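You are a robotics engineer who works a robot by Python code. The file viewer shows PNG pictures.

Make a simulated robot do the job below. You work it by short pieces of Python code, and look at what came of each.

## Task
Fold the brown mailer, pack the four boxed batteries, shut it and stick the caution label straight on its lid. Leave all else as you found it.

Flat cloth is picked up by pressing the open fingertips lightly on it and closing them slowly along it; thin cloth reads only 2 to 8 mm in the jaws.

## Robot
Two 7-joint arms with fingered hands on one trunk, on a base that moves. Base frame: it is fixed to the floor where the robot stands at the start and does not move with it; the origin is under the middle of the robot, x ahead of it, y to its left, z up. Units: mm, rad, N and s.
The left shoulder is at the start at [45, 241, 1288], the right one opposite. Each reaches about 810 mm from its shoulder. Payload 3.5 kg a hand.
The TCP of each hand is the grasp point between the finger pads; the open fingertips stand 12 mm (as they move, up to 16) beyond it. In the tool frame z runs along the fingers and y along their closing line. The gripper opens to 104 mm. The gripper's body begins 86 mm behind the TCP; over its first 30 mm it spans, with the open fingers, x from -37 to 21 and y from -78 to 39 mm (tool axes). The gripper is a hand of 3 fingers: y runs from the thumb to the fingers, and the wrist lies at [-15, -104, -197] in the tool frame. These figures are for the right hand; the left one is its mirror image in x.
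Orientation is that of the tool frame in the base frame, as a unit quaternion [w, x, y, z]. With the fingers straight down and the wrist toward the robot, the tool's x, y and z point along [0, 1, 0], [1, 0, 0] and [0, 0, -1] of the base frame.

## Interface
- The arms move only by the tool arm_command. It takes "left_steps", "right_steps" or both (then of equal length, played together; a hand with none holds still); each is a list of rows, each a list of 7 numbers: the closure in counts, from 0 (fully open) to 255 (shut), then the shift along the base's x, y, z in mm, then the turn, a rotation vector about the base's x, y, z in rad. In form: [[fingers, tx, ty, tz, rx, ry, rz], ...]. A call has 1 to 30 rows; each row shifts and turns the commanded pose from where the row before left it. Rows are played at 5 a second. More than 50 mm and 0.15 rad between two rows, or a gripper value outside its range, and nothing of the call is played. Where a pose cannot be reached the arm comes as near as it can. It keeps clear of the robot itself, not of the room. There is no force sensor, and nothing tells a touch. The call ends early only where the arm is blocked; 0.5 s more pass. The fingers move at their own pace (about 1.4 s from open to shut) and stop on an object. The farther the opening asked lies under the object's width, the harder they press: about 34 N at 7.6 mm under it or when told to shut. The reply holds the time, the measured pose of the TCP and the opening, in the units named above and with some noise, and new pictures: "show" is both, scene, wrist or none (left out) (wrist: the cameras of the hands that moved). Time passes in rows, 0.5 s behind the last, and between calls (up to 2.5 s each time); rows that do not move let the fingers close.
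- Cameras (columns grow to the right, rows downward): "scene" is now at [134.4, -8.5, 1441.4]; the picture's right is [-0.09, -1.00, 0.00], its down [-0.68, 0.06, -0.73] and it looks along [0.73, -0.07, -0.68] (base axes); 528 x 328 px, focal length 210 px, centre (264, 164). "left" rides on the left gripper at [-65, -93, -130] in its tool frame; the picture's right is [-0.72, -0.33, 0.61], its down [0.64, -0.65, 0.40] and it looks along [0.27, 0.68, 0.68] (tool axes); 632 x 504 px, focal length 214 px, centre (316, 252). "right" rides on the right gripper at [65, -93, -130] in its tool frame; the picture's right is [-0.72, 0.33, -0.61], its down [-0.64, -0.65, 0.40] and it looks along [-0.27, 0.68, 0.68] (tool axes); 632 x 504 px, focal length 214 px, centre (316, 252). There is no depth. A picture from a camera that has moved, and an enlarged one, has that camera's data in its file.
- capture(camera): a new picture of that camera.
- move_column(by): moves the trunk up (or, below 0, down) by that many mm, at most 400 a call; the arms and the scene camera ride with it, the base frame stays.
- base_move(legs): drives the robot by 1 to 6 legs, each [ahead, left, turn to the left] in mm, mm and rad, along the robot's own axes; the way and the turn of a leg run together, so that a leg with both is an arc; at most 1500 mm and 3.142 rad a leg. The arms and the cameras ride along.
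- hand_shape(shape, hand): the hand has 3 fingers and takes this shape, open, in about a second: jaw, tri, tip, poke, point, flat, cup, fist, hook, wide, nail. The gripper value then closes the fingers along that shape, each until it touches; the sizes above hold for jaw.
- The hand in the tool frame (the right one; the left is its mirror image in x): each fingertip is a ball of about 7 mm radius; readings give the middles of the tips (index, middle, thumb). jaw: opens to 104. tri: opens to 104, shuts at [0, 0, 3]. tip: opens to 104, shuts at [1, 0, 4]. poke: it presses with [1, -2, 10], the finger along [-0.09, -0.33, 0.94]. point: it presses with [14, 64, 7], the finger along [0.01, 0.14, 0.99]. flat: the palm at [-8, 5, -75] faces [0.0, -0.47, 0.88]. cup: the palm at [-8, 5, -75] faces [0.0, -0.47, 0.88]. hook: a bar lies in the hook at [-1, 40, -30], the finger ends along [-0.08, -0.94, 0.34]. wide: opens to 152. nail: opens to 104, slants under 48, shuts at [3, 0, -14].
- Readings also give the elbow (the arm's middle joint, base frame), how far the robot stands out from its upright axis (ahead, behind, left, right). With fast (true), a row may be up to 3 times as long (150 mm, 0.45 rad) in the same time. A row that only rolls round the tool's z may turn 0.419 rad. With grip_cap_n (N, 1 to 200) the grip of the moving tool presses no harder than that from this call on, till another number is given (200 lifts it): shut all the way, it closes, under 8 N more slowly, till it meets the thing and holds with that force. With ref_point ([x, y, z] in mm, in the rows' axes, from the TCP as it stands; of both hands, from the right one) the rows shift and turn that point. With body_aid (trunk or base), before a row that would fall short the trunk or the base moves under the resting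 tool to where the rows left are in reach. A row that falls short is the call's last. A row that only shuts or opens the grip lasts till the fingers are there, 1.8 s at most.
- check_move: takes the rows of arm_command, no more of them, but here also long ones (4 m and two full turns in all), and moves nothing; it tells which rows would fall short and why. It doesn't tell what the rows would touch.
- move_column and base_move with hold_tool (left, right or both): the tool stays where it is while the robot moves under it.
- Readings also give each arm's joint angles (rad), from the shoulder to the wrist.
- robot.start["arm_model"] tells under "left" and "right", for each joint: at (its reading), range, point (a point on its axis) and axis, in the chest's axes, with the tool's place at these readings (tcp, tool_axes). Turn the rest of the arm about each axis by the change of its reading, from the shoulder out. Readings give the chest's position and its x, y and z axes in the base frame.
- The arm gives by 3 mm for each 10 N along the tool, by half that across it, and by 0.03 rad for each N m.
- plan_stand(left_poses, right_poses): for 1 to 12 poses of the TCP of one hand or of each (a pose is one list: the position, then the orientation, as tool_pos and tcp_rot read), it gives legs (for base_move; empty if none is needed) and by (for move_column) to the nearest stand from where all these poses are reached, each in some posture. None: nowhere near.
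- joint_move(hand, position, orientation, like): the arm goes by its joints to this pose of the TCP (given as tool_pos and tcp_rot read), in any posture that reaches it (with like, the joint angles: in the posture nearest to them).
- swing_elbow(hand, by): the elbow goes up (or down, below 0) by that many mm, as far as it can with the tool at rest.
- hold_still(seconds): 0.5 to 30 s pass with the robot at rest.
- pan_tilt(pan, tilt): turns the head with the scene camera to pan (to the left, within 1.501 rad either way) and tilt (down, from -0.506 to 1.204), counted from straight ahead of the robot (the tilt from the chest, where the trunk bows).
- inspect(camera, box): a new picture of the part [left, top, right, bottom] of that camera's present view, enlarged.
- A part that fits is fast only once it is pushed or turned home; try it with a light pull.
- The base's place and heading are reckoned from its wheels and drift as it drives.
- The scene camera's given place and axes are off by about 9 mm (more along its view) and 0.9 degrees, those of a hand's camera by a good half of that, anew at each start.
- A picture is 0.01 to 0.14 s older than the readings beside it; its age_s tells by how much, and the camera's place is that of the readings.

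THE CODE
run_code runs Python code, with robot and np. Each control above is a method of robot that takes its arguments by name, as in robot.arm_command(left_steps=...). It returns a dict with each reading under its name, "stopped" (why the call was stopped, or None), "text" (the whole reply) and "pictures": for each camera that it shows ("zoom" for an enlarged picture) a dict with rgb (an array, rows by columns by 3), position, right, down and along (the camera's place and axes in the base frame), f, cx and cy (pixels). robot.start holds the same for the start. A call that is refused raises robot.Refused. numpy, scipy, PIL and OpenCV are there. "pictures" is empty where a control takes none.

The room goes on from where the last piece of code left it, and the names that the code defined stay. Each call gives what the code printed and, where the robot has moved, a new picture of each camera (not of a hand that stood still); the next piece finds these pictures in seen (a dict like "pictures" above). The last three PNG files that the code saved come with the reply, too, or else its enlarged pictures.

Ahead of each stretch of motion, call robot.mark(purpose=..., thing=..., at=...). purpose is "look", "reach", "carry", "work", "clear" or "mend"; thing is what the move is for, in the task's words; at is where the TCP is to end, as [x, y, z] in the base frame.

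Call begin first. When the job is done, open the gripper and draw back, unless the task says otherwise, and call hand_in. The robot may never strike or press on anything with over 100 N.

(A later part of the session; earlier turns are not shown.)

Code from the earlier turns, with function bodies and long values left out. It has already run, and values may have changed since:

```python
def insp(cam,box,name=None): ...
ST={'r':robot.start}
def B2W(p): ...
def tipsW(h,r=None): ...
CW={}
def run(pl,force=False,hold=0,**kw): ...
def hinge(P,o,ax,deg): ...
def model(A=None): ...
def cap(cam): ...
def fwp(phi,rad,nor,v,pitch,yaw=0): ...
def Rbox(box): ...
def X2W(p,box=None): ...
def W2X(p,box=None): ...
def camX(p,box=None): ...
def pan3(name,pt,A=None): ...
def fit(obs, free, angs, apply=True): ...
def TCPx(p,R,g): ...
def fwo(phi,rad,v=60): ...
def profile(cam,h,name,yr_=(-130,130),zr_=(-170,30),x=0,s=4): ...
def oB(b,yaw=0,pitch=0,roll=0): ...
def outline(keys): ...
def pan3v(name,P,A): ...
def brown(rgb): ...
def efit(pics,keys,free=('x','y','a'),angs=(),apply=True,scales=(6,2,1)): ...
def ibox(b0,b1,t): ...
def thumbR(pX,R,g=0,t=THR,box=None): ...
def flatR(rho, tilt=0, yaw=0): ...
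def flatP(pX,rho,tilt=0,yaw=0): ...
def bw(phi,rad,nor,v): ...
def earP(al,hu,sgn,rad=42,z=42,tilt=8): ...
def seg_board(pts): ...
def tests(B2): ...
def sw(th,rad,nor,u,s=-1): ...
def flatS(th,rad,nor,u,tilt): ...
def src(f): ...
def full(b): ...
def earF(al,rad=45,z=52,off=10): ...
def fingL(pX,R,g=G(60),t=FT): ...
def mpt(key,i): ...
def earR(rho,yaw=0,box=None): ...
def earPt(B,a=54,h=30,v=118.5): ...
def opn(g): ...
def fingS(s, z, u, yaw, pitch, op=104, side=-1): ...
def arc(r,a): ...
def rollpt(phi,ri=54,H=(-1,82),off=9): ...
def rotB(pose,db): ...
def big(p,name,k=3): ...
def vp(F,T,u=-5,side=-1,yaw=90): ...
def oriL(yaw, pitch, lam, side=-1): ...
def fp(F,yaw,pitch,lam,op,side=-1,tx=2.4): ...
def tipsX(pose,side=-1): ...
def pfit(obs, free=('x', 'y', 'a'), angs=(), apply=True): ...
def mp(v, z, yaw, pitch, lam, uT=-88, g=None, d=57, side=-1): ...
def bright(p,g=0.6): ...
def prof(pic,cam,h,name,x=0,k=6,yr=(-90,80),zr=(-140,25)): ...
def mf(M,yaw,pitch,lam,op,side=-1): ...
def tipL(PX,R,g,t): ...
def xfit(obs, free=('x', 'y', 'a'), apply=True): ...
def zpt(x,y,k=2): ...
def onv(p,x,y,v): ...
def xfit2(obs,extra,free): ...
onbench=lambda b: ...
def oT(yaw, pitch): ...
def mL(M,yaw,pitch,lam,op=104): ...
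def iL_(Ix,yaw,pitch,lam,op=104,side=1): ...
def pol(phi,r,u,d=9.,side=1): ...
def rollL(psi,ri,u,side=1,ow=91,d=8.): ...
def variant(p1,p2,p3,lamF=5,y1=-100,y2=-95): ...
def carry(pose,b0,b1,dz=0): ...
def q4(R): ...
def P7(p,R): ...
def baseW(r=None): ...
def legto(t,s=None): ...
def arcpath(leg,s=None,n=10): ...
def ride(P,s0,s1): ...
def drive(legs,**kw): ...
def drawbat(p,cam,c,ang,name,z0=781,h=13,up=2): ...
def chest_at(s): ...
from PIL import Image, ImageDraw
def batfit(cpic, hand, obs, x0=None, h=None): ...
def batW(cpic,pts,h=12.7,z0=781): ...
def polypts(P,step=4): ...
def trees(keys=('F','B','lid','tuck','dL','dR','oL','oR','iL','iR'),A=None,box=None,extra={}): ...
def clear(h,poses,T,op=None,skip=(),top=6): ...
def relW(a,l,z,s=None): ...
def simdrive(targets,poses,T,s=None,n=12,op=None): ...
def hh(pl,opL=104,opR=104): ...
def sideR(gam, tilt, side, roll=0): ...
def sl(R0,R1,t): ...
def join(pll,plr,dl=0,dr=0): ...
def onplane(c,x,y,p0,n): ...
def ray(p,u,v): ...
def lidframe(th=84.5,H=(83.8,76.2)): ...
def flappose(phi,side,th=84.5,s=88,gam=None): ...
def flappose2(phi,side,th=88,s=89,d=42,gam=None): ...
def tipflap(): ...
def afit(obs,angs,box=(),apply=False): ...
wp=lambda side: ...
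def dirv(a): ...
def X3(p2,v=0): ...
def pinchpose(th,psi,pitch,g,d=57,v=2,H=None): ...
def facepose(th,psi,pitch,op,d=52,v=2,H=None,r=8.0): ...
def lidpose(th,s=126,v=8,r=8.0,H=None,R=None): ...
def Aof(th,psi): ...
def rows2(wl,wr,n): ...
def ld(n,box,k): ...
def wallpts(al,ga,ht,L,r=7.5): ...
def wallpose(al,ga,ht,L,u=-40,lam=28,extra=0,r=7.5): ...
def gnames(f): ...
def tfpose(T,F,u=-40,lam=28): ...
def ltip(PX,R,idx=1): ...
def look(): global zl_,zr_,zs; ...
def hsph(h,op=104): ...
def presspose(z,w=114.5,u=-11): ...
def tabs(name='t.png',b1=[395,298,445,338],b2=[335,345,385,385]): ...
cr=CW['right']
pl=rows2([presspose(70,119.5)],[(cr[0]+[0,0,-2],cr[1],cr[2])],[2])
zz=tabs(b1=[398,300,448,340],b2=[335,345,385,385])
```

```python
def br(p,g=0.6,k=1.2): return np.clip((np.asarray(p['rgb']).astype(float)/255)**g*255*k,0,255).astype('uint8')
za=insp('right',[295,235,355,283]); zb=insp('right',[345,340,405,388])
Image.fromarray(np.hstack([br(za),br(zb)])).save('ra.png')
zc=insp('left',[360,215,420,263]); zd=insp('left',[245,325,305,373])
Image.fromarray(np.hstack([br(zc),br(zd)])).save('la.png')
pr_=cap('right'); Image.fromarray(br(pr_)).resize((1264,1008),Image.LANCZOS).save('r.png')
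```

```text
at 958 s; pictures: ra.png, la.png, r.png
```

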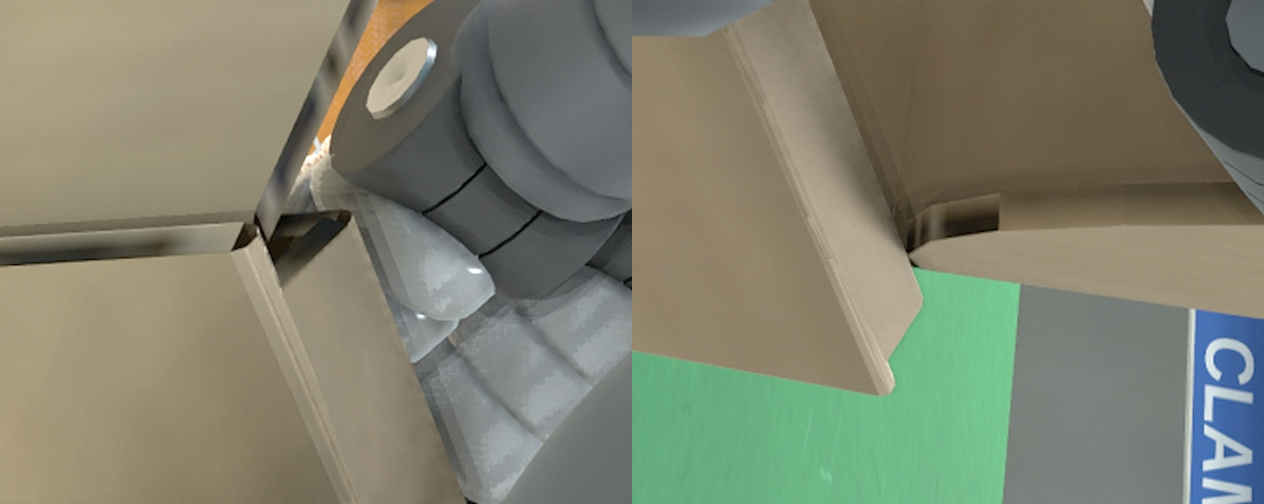

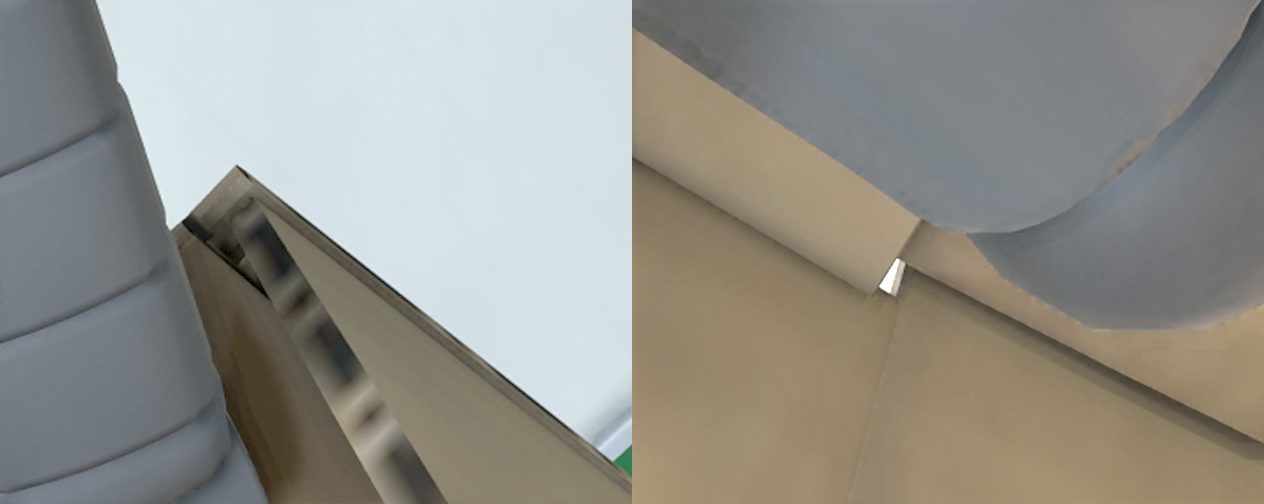

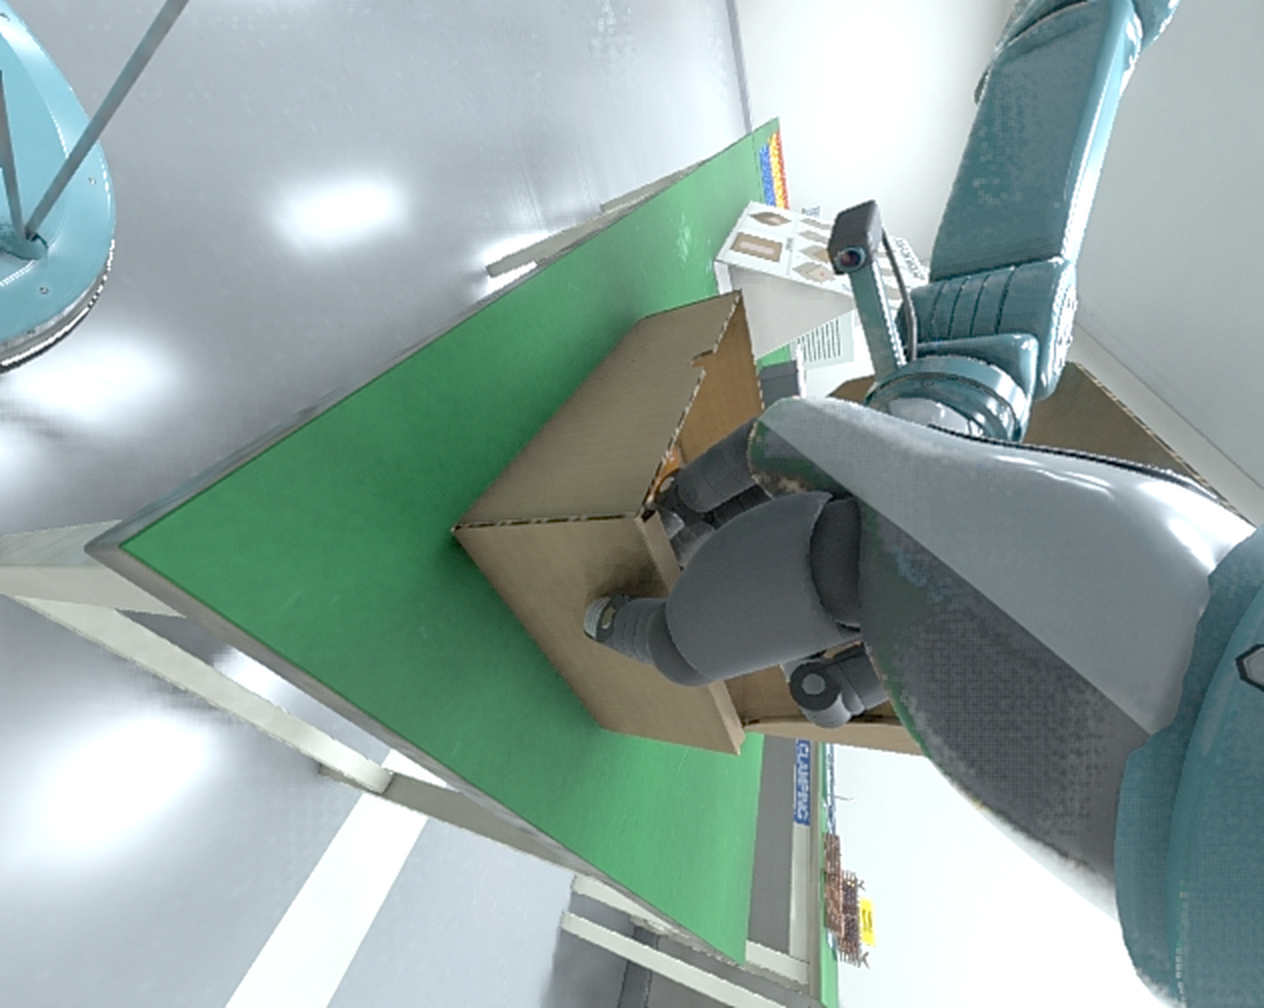

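```python
def rayW(p,x,y):
    d=np.array(p['along'])+(x-p['cx'])/p['f']*np.array(p['right'])+(y-p['cy'])/p['f']*np.array(p['down'])
    o=B2W(p['position']); return o,B2W(np.array(p['position'])+d)-o
def onX(p,x,y,ax,val):
    o,d=rayW(p,x,y); o2=W2X(o); d2=W2X(o+d)-o2; return o2+d2*(val-o2[ax])/d2[ax]
for u in (-75,-78):
  print('u',u)
  for n,(x,y) in dict(outer_top_out=(232,250),outer_top_in=(243,224),outer_low=(0,266),spine_top_out=(282,290),spine_top_in=(350,222),spine_bot_out=(270,255),inner_top=(348,210),inner_edge=(282,215),front_top=(256,218),hinge=(257,222)).items():
    print(n,onX(za,x,y,0,u).round(1))
for n,(x,y) in dict(outer_top_out=(884-632,395),a=(896-632,385),spine_top_out=(888-632,360),spine_top_in=(923-632,303),outer_low=(0,352)).items():
    print(n,onX(zb,x,y,0,75).round(1))
```

```text
u -75
outer_top_out [ -75.  -122.8   72. ]
outer_top_in [ -75.  -120.4   71.9]
outer_low [ -75.  -123.1   55.3]
spine_top_out [ -75.  -126.7   76.6]
spine_top_in [ -75.  -120.8   79.2]
spine_bot_out [ -75.  -123.5   74.7]
inner_top [ -75.  -119.7   78.7]
inner_edge [ -75.  -119.8   74.3]
front_top [ -75.  -119.9   72.6]
hinge [ -75.  -120.3   72.8]
u -78
outer_top_out [ -78.  -126.4   74.3]
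outer_top_in [ -78.  -124.1   74.2]
outer_low [ -78.  -126.6   58.3]
spine_top_out [ -78.  -130.1   78.8]
spine_top_in [ -78.  -124.5   81.3]
spine_bot_out [ -78. -127.   77.]
inner_top [ -78.  -123.4   80.8]
inner_edge [ -78.  -123.5   76.6]
front_top [ -78.  -123.6   74.9]
hinge [ -78.  -124.    75.1]
outer_top_out [  75.  -130.8   75.9]
a [  75.  -129.7   76.9]
spine_top_out [  75.  -127.7   75.9]
spine_top_in [  75.  -121.9   78.5]
outer_low [  75.  -131.5   51.1]
at 958 s; pictures: none, as the robot has not moved
```

```python
z2=zz[1]
def P(x,y): return (x-632,y)
nr=onX(z2,*P(1018,193),2,0); nl=onX(z2,*P(745,394),2,0); ft=onX(z2,*P(1013,150),2,0)
print('near',nr.round(2),nl.round(2),'far top',ft.round(2))
print('far bottom',onX(z2,*P(1016,171),1,ft[1]).round(2),onX(z2,*P(987,192),1,ft[1]).round(2))
for dw in (0,0.5,1,1.5,2,2.5):
    w=nr[1]-dw
    print(dw,'tip R',onX(z2,*P(987,198),1,w).round(2),'tip L',onX(z2,*P(765,362),1,w).round(2),'shoulder R',onX(z2,*P(976,168),1,w).round(2),'L',onX(z2,*P(722,359),1,w).round(2),'barb',onX(z2,*P(962,203),1,w+0.3).round(2))
im=Image.fromarray(br(z2)).crop((300,120,420,230)).resize((960,880),Image.BICUBIC); im.save('a.png')
im=Image.fromarray(br(z2)).crop((60,310,180,420)).resize((960,880),Image.BICUBIC); im.save('b.png')
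```

```text
near [  18.21 -114.43    0.  ] [  48.63 -114.59    0.  ] far top [  18.   -117.86    0.  ]
far bottom [  19.51 -117.86   -1.69] [  22.59 -117.86   -1.64]
0 tip R [  20.06 -114.43    1.3 ] tip L [  44.58 -114.43    1.45] shoulder R [  18.23 -114.43    4.03] L [  46.48 -114.43    4.1 ] barb [  21.37 -114.13    2.58]
0.5 tip R [  20.5  -114.93    0.81] tip L [  45.11 -114.93    0.96] shoulder R [  18.66 -114.93    3.55] L [  47.02 -114.93    3.62] barb [  21.82 -114.63    2.09]
1 tip R [  20.94 -115.43    0.32] tip L [  45.64 -115.43    0.47] shoulder R [  19.09 -115.43    3.06] L [  47.55 -115.43    3.13] barb [  22.26 -115.13    1.6 ]
1.5 tip R [  21.38 -115.93   -0.18] tip L [  46.17 -115.93   -0.03] shoulder R [  19.52 -115.93    2.58] L [  48.09 -115.93    2.65] barb [  22.71 -115.63    1.11]
2 tip R [  21.82 -116.43   -0.67] tip L [  46.7  -116.43   -0.52] shoulder R [  19.96 -116.43    2.1 ] L [  48.63 -116.43    2.17] barb [  23.15 -116.13    0.63]
2.5 tip R [  22.26 -116.93   -1.16] tip L [  47.23 -116.93   -1.01] shoulder R [  20.39 -116.93    1.62] L [  49.16 -116.93    1.69] barb [  23.6  -116.63    0.14]
at 958 s; pictures: a.png, b.png
```

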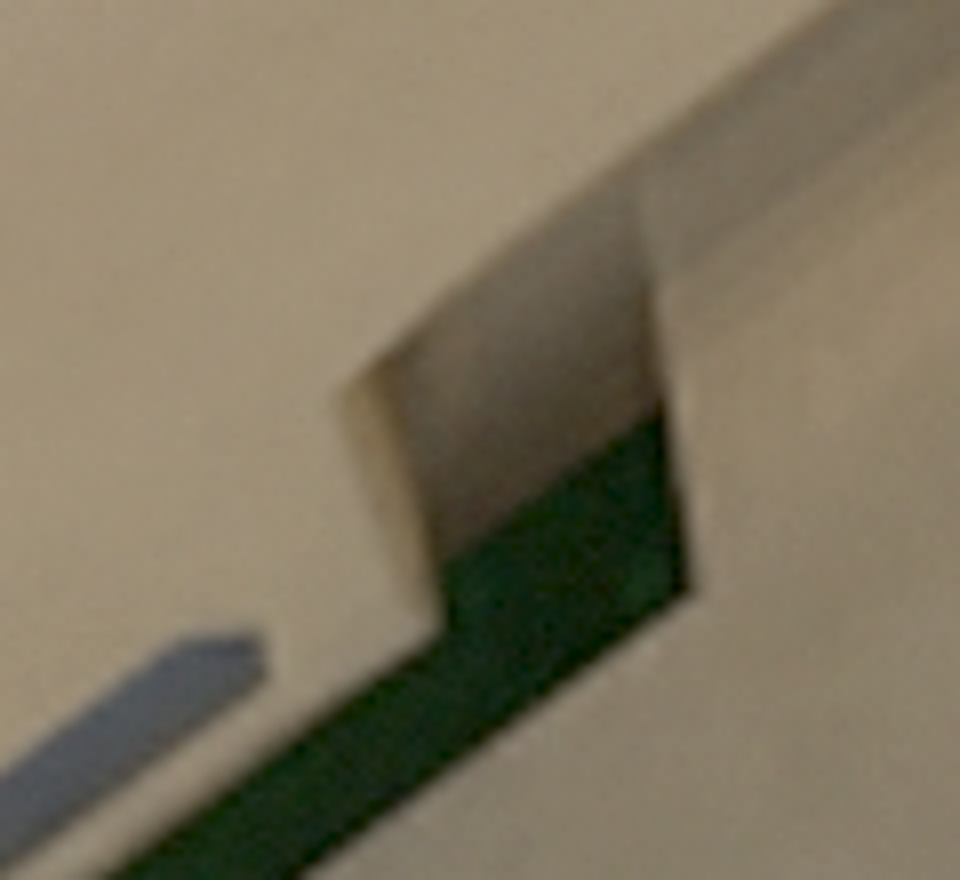

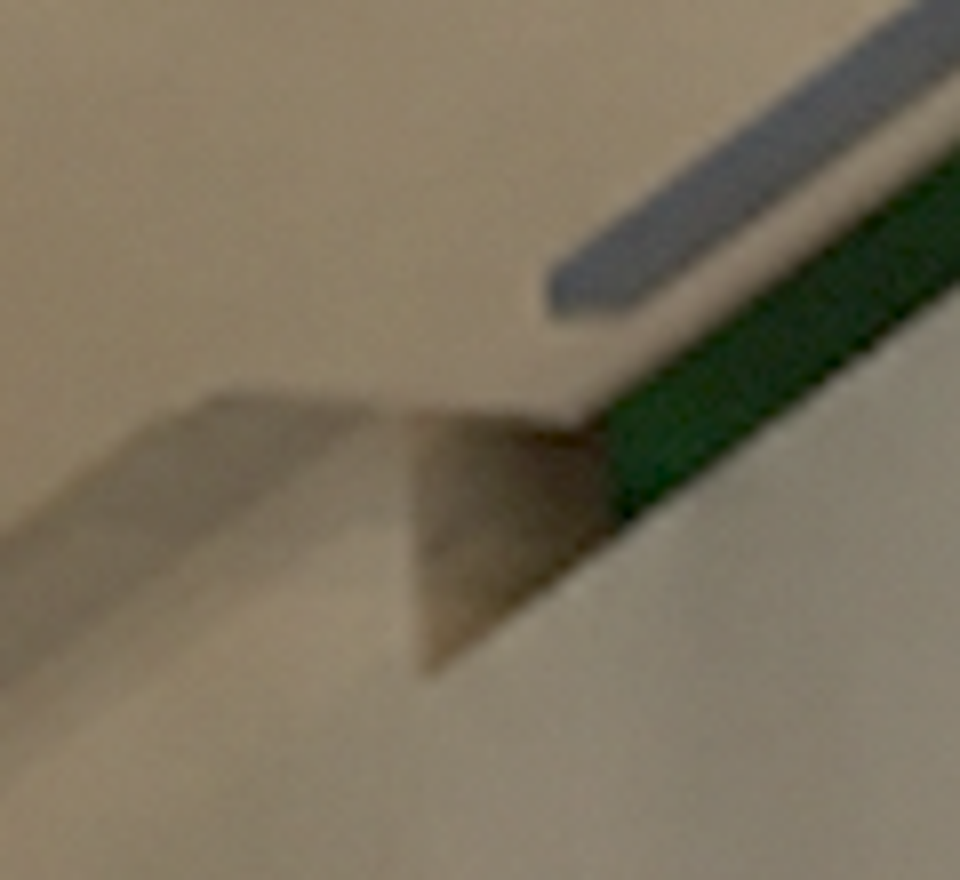

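```python
import glob,os
fs=sorted(glob.glob('pics/*zoom*'),key=lambda f:int(os.path.basename(f).split('_')[0]))
print(len(fs),fs[:3],fs[-3:])
from PIL import ImageDraw
def sheet(fl,name,cols=10,w=158,h=126):
    rows=(len(fl)+cols-1)//cols; S=Image.new('RGB',(cols*w,rows*h))
    for i,f in enumerate(fl):
        im=Image.open(f).convert('RGB').resize((w,h)); a=np.clip((np.asarray(im)/255.)**0.7*255,0,255).astype('uint8'); im=Image.fromarray(a)
        ImageDraw.Draw(im).text((2,2),os.path.basename(f).split('_')[0],fill=(255,255,0)); S.paste(im,((i%cols)*w,(i//cols)*h))
    S.save(name)
n=len(fs); sheet(fs[n//3:2*n//3],'sh1.png'); sheet(fs[2*n//3:],'sh2.png')
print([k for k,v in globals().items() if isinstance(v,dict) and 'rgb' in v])
```

```text
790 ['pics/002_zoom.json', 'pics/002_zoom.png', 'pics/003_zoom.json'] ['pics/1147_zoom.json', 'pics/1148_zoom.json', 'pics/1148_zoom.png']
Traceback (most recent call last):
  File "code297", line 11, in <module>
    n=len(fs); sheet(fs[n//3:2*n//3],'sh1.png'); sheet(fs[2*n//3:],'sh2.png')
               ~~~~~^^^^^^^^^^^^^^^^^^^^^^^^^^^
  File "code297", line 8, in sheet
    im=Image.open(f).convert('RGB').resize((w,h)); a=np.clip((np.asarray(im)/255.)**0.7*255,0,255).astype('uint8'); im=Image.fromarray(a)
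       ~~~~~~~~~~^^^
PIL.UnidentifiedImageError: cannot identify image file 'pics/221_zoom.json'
at 958 s; pictures: none, as the robot has not moved
```

```python
fs=[f for f in fs if f.endswith('png')]
n=len(fs); sheet(fs[n//3:n//3+90],'sh1.png'); sheet(fs[n//3+90:n//3+180],'sh2.png'); sheet(fs[n//3+180:],'sh3.png')
```

```text
at 958 s; pictures: sh1.png, sh2.png, sh3.png
```

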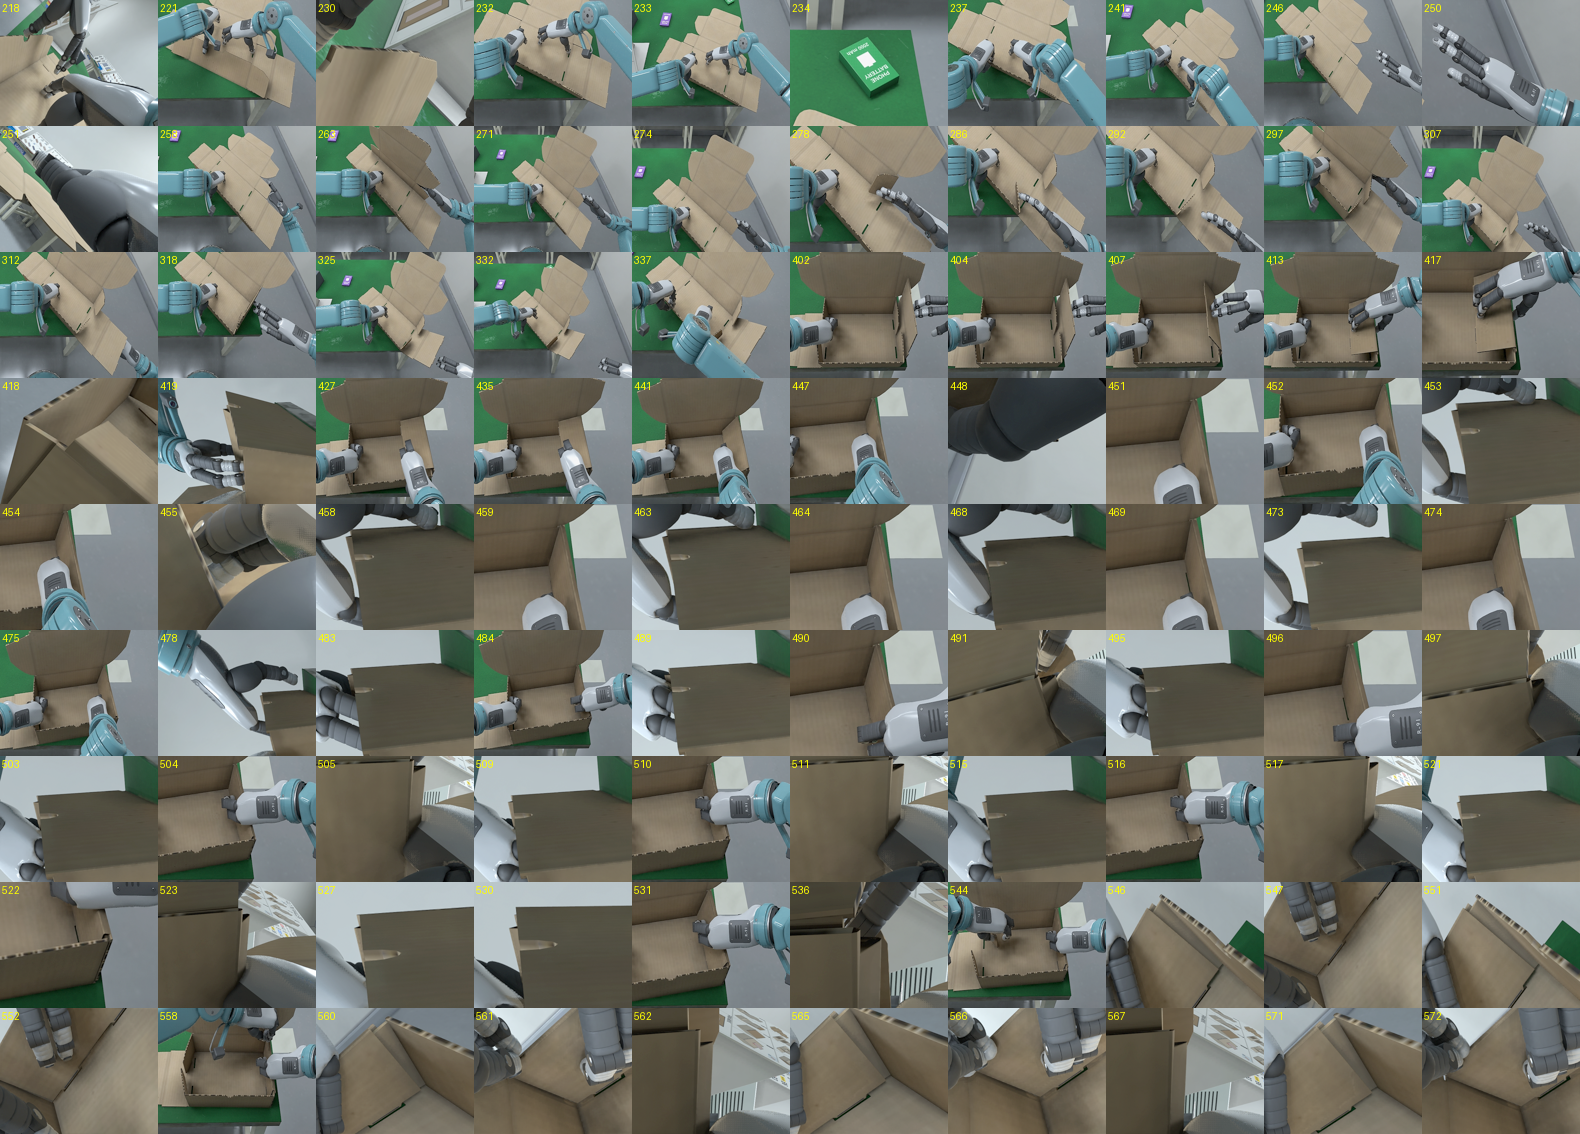

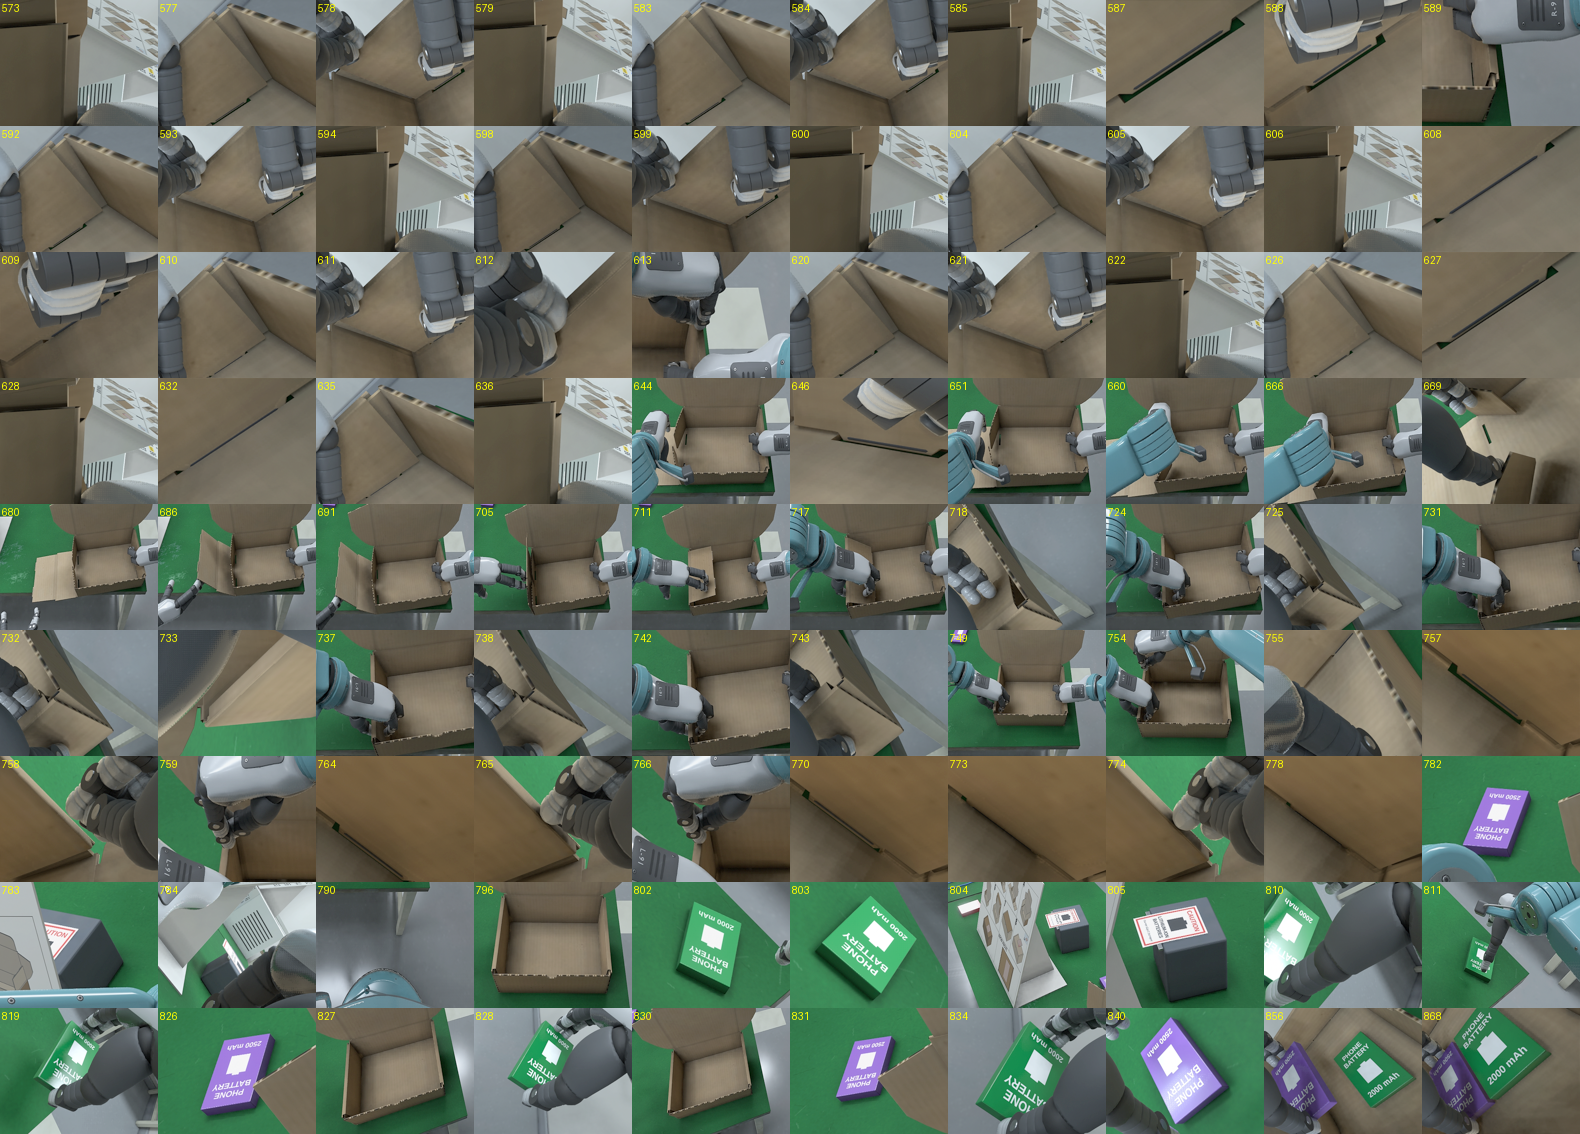

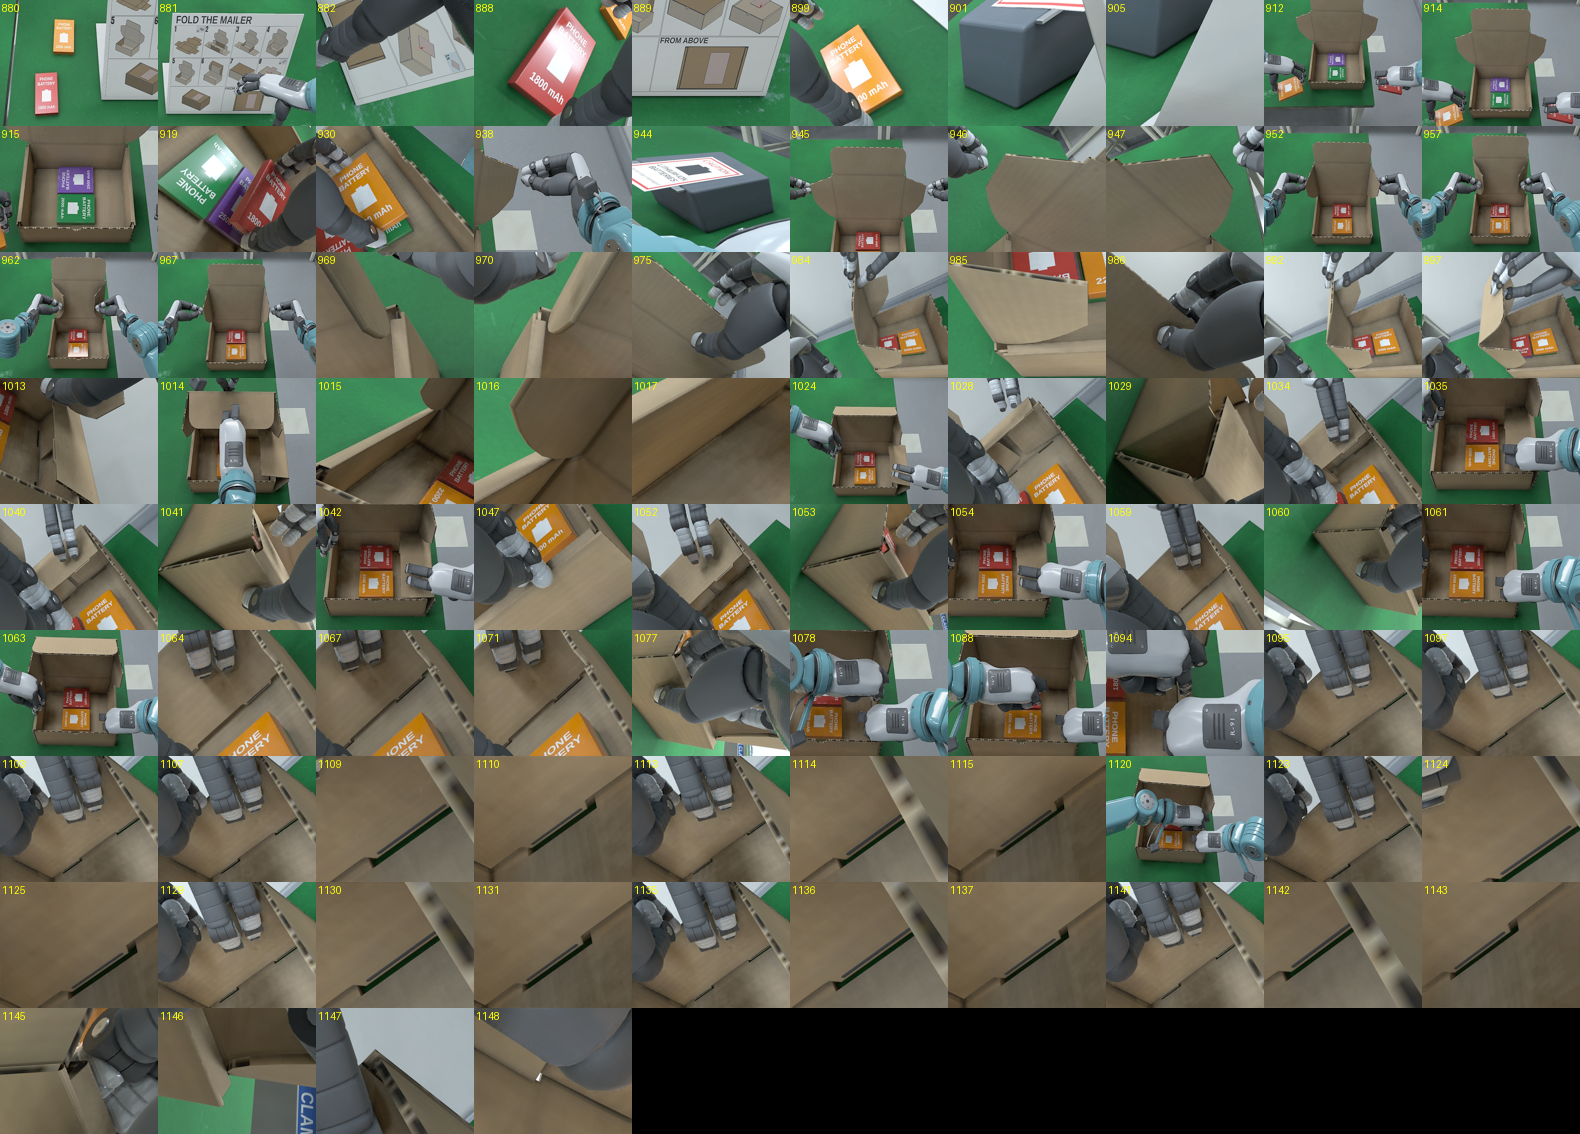

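```python
def sh(ids,name,cols=3,w=506,h=403):
    sheet([f'pics/{i:03d}_zoom.png' for i in ids],name,cols,w,h)
sh([587,608,627,632,646,612],'sh1.png'); sh([757,764,770,773,778,1017],'sh2.png'); sh([758,759,765,766,774,613],'sh3.png')
```

```text
at 958 s; pictures: sh1.png, sh2.png, sh3.png
```

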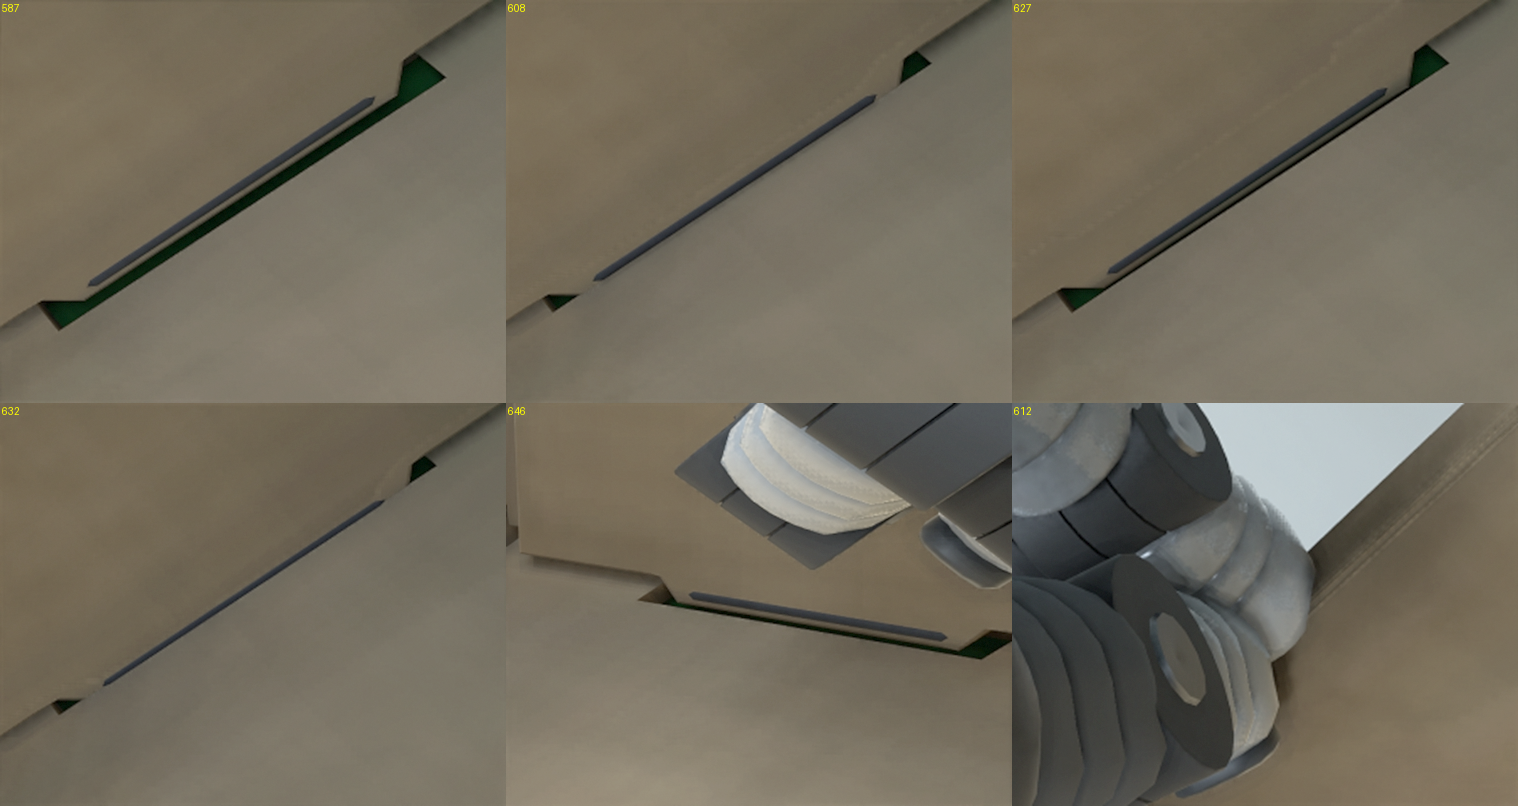

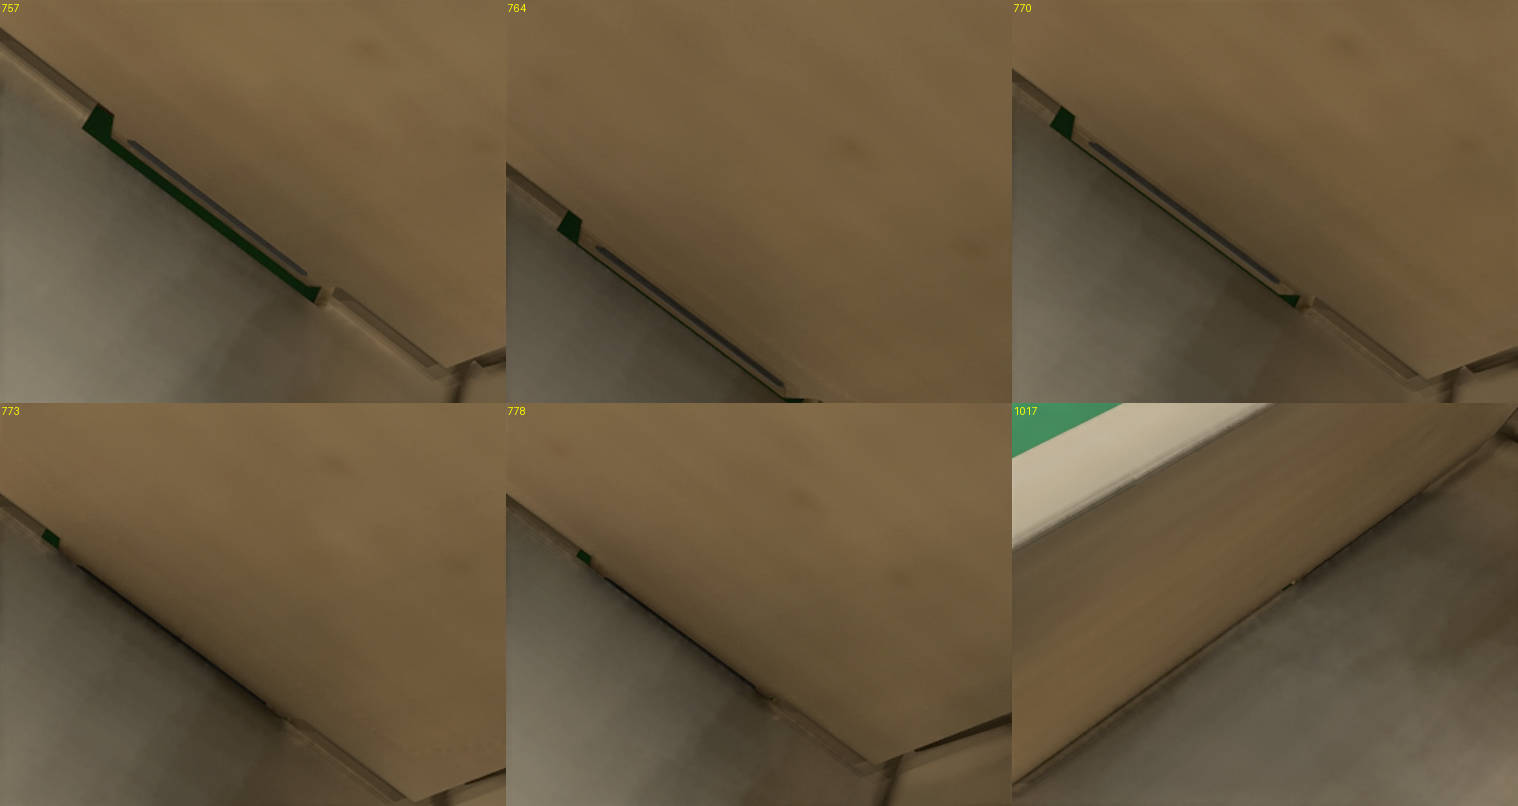

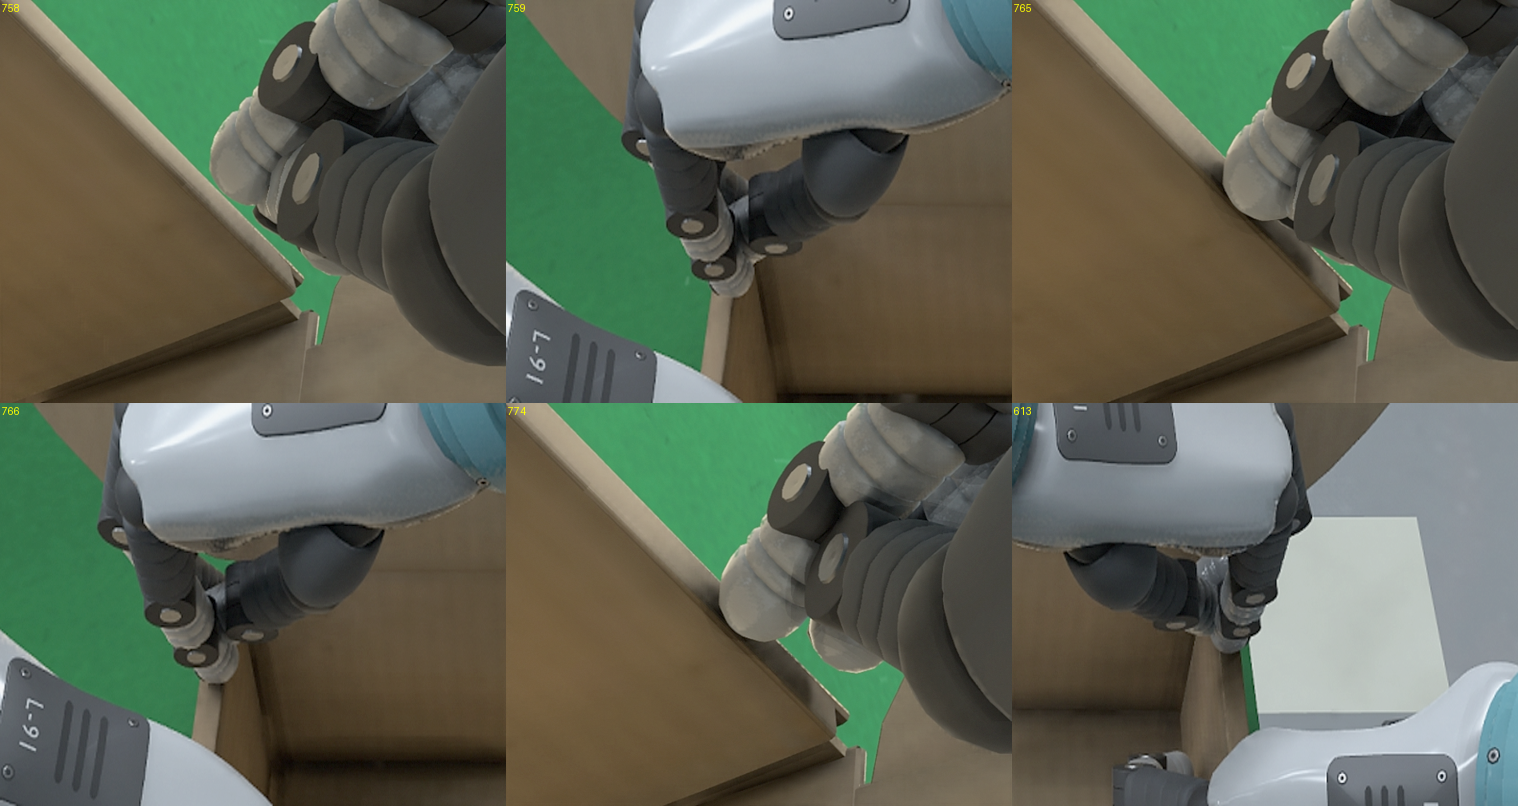

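```python
print(ST['r']['text']); print(list(ST['r'].keys()))
sh([669,1013,1028,1064,1071,1015],'sh1.png',3,632,504)
sheet(fs[:n//3][-80:],'sh2.png')
```

```text
time_s: 958.5
left_tool_pos: [634.7, -667.0, 858.2]
left_tcp_rot: [0.234, 0.959, 0.115, 0.11]
left_opening: 0.0
left_shape: poke
left_fingertips: [[-0.8, 8.2, 5.0], [8.4, -3.8, -47.1], [-5.9, -3.0, -41.5]]
left_joint angles: [0.979, 0.305, -1.522, 1.251, 2.271, -0.393, -1.602]
left_elbow: [385.0, -317.6, 1089.3]
right_tool_pos: [607.6, -674.2, 836.4]
right_tcp_rot: [0.242, -0.1, 0.964, 0.036]
right_opening: 6.1
right_shape: jaw
right_fingertips: [[5.6, 9.8, 3.1], [-11.1, 10.0, 3.3], [-0.3, -9.0, 2.9]]
right_joint angles: [0.646, 0.742, -1.201, 1.862, -2.379, 0.618, 2.471]
right_elbow: [452.1, -1048.3, 1075.8]
left joints allow a turn about the tool's z of: [2.269, -1.047]
right joints allow a turn about the tool's z of: [0.873, -4.363]
trunk travel left (down, up): [-367.0, 387.0]
robot x, y, heading: [175.8, -676.9, 0.219]
stands out: [480.0, 240.0, 369.0, 497.0]
chest position: [204.3, -672.5, 1273.3]
chest axes: [[0.9727, 0.218, -0.0789], [-0.2187, 0.9758, 0.0006], [0.0771, 0.0166, 0.9969]]
head pan, tilt: [0.002, 0.951]
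['stopped', 'text', 'time_s', 'left_tool_pos', 'left_tcp_rot', 'left_opening', 'left_shape', 'left_fingertips', 'left_joint angles', 'left_elbow', 'right_tool_pos', 'right_tcp_rot', 'right_opening', 'right_shape', 'right_fingertips', 'right_joint angles', 'right_elbow', "left joints allow a turn about the tool's z of", "right joints allow a turn about the tool's z of", 'trunk travel left (down, up)', 'robot x, y, heading', 'stands out', 'chest position', 'chest axes', 'head pan, tilt', 'pictures']
at 958 s; pictures: sh1.png, sh2.png
```

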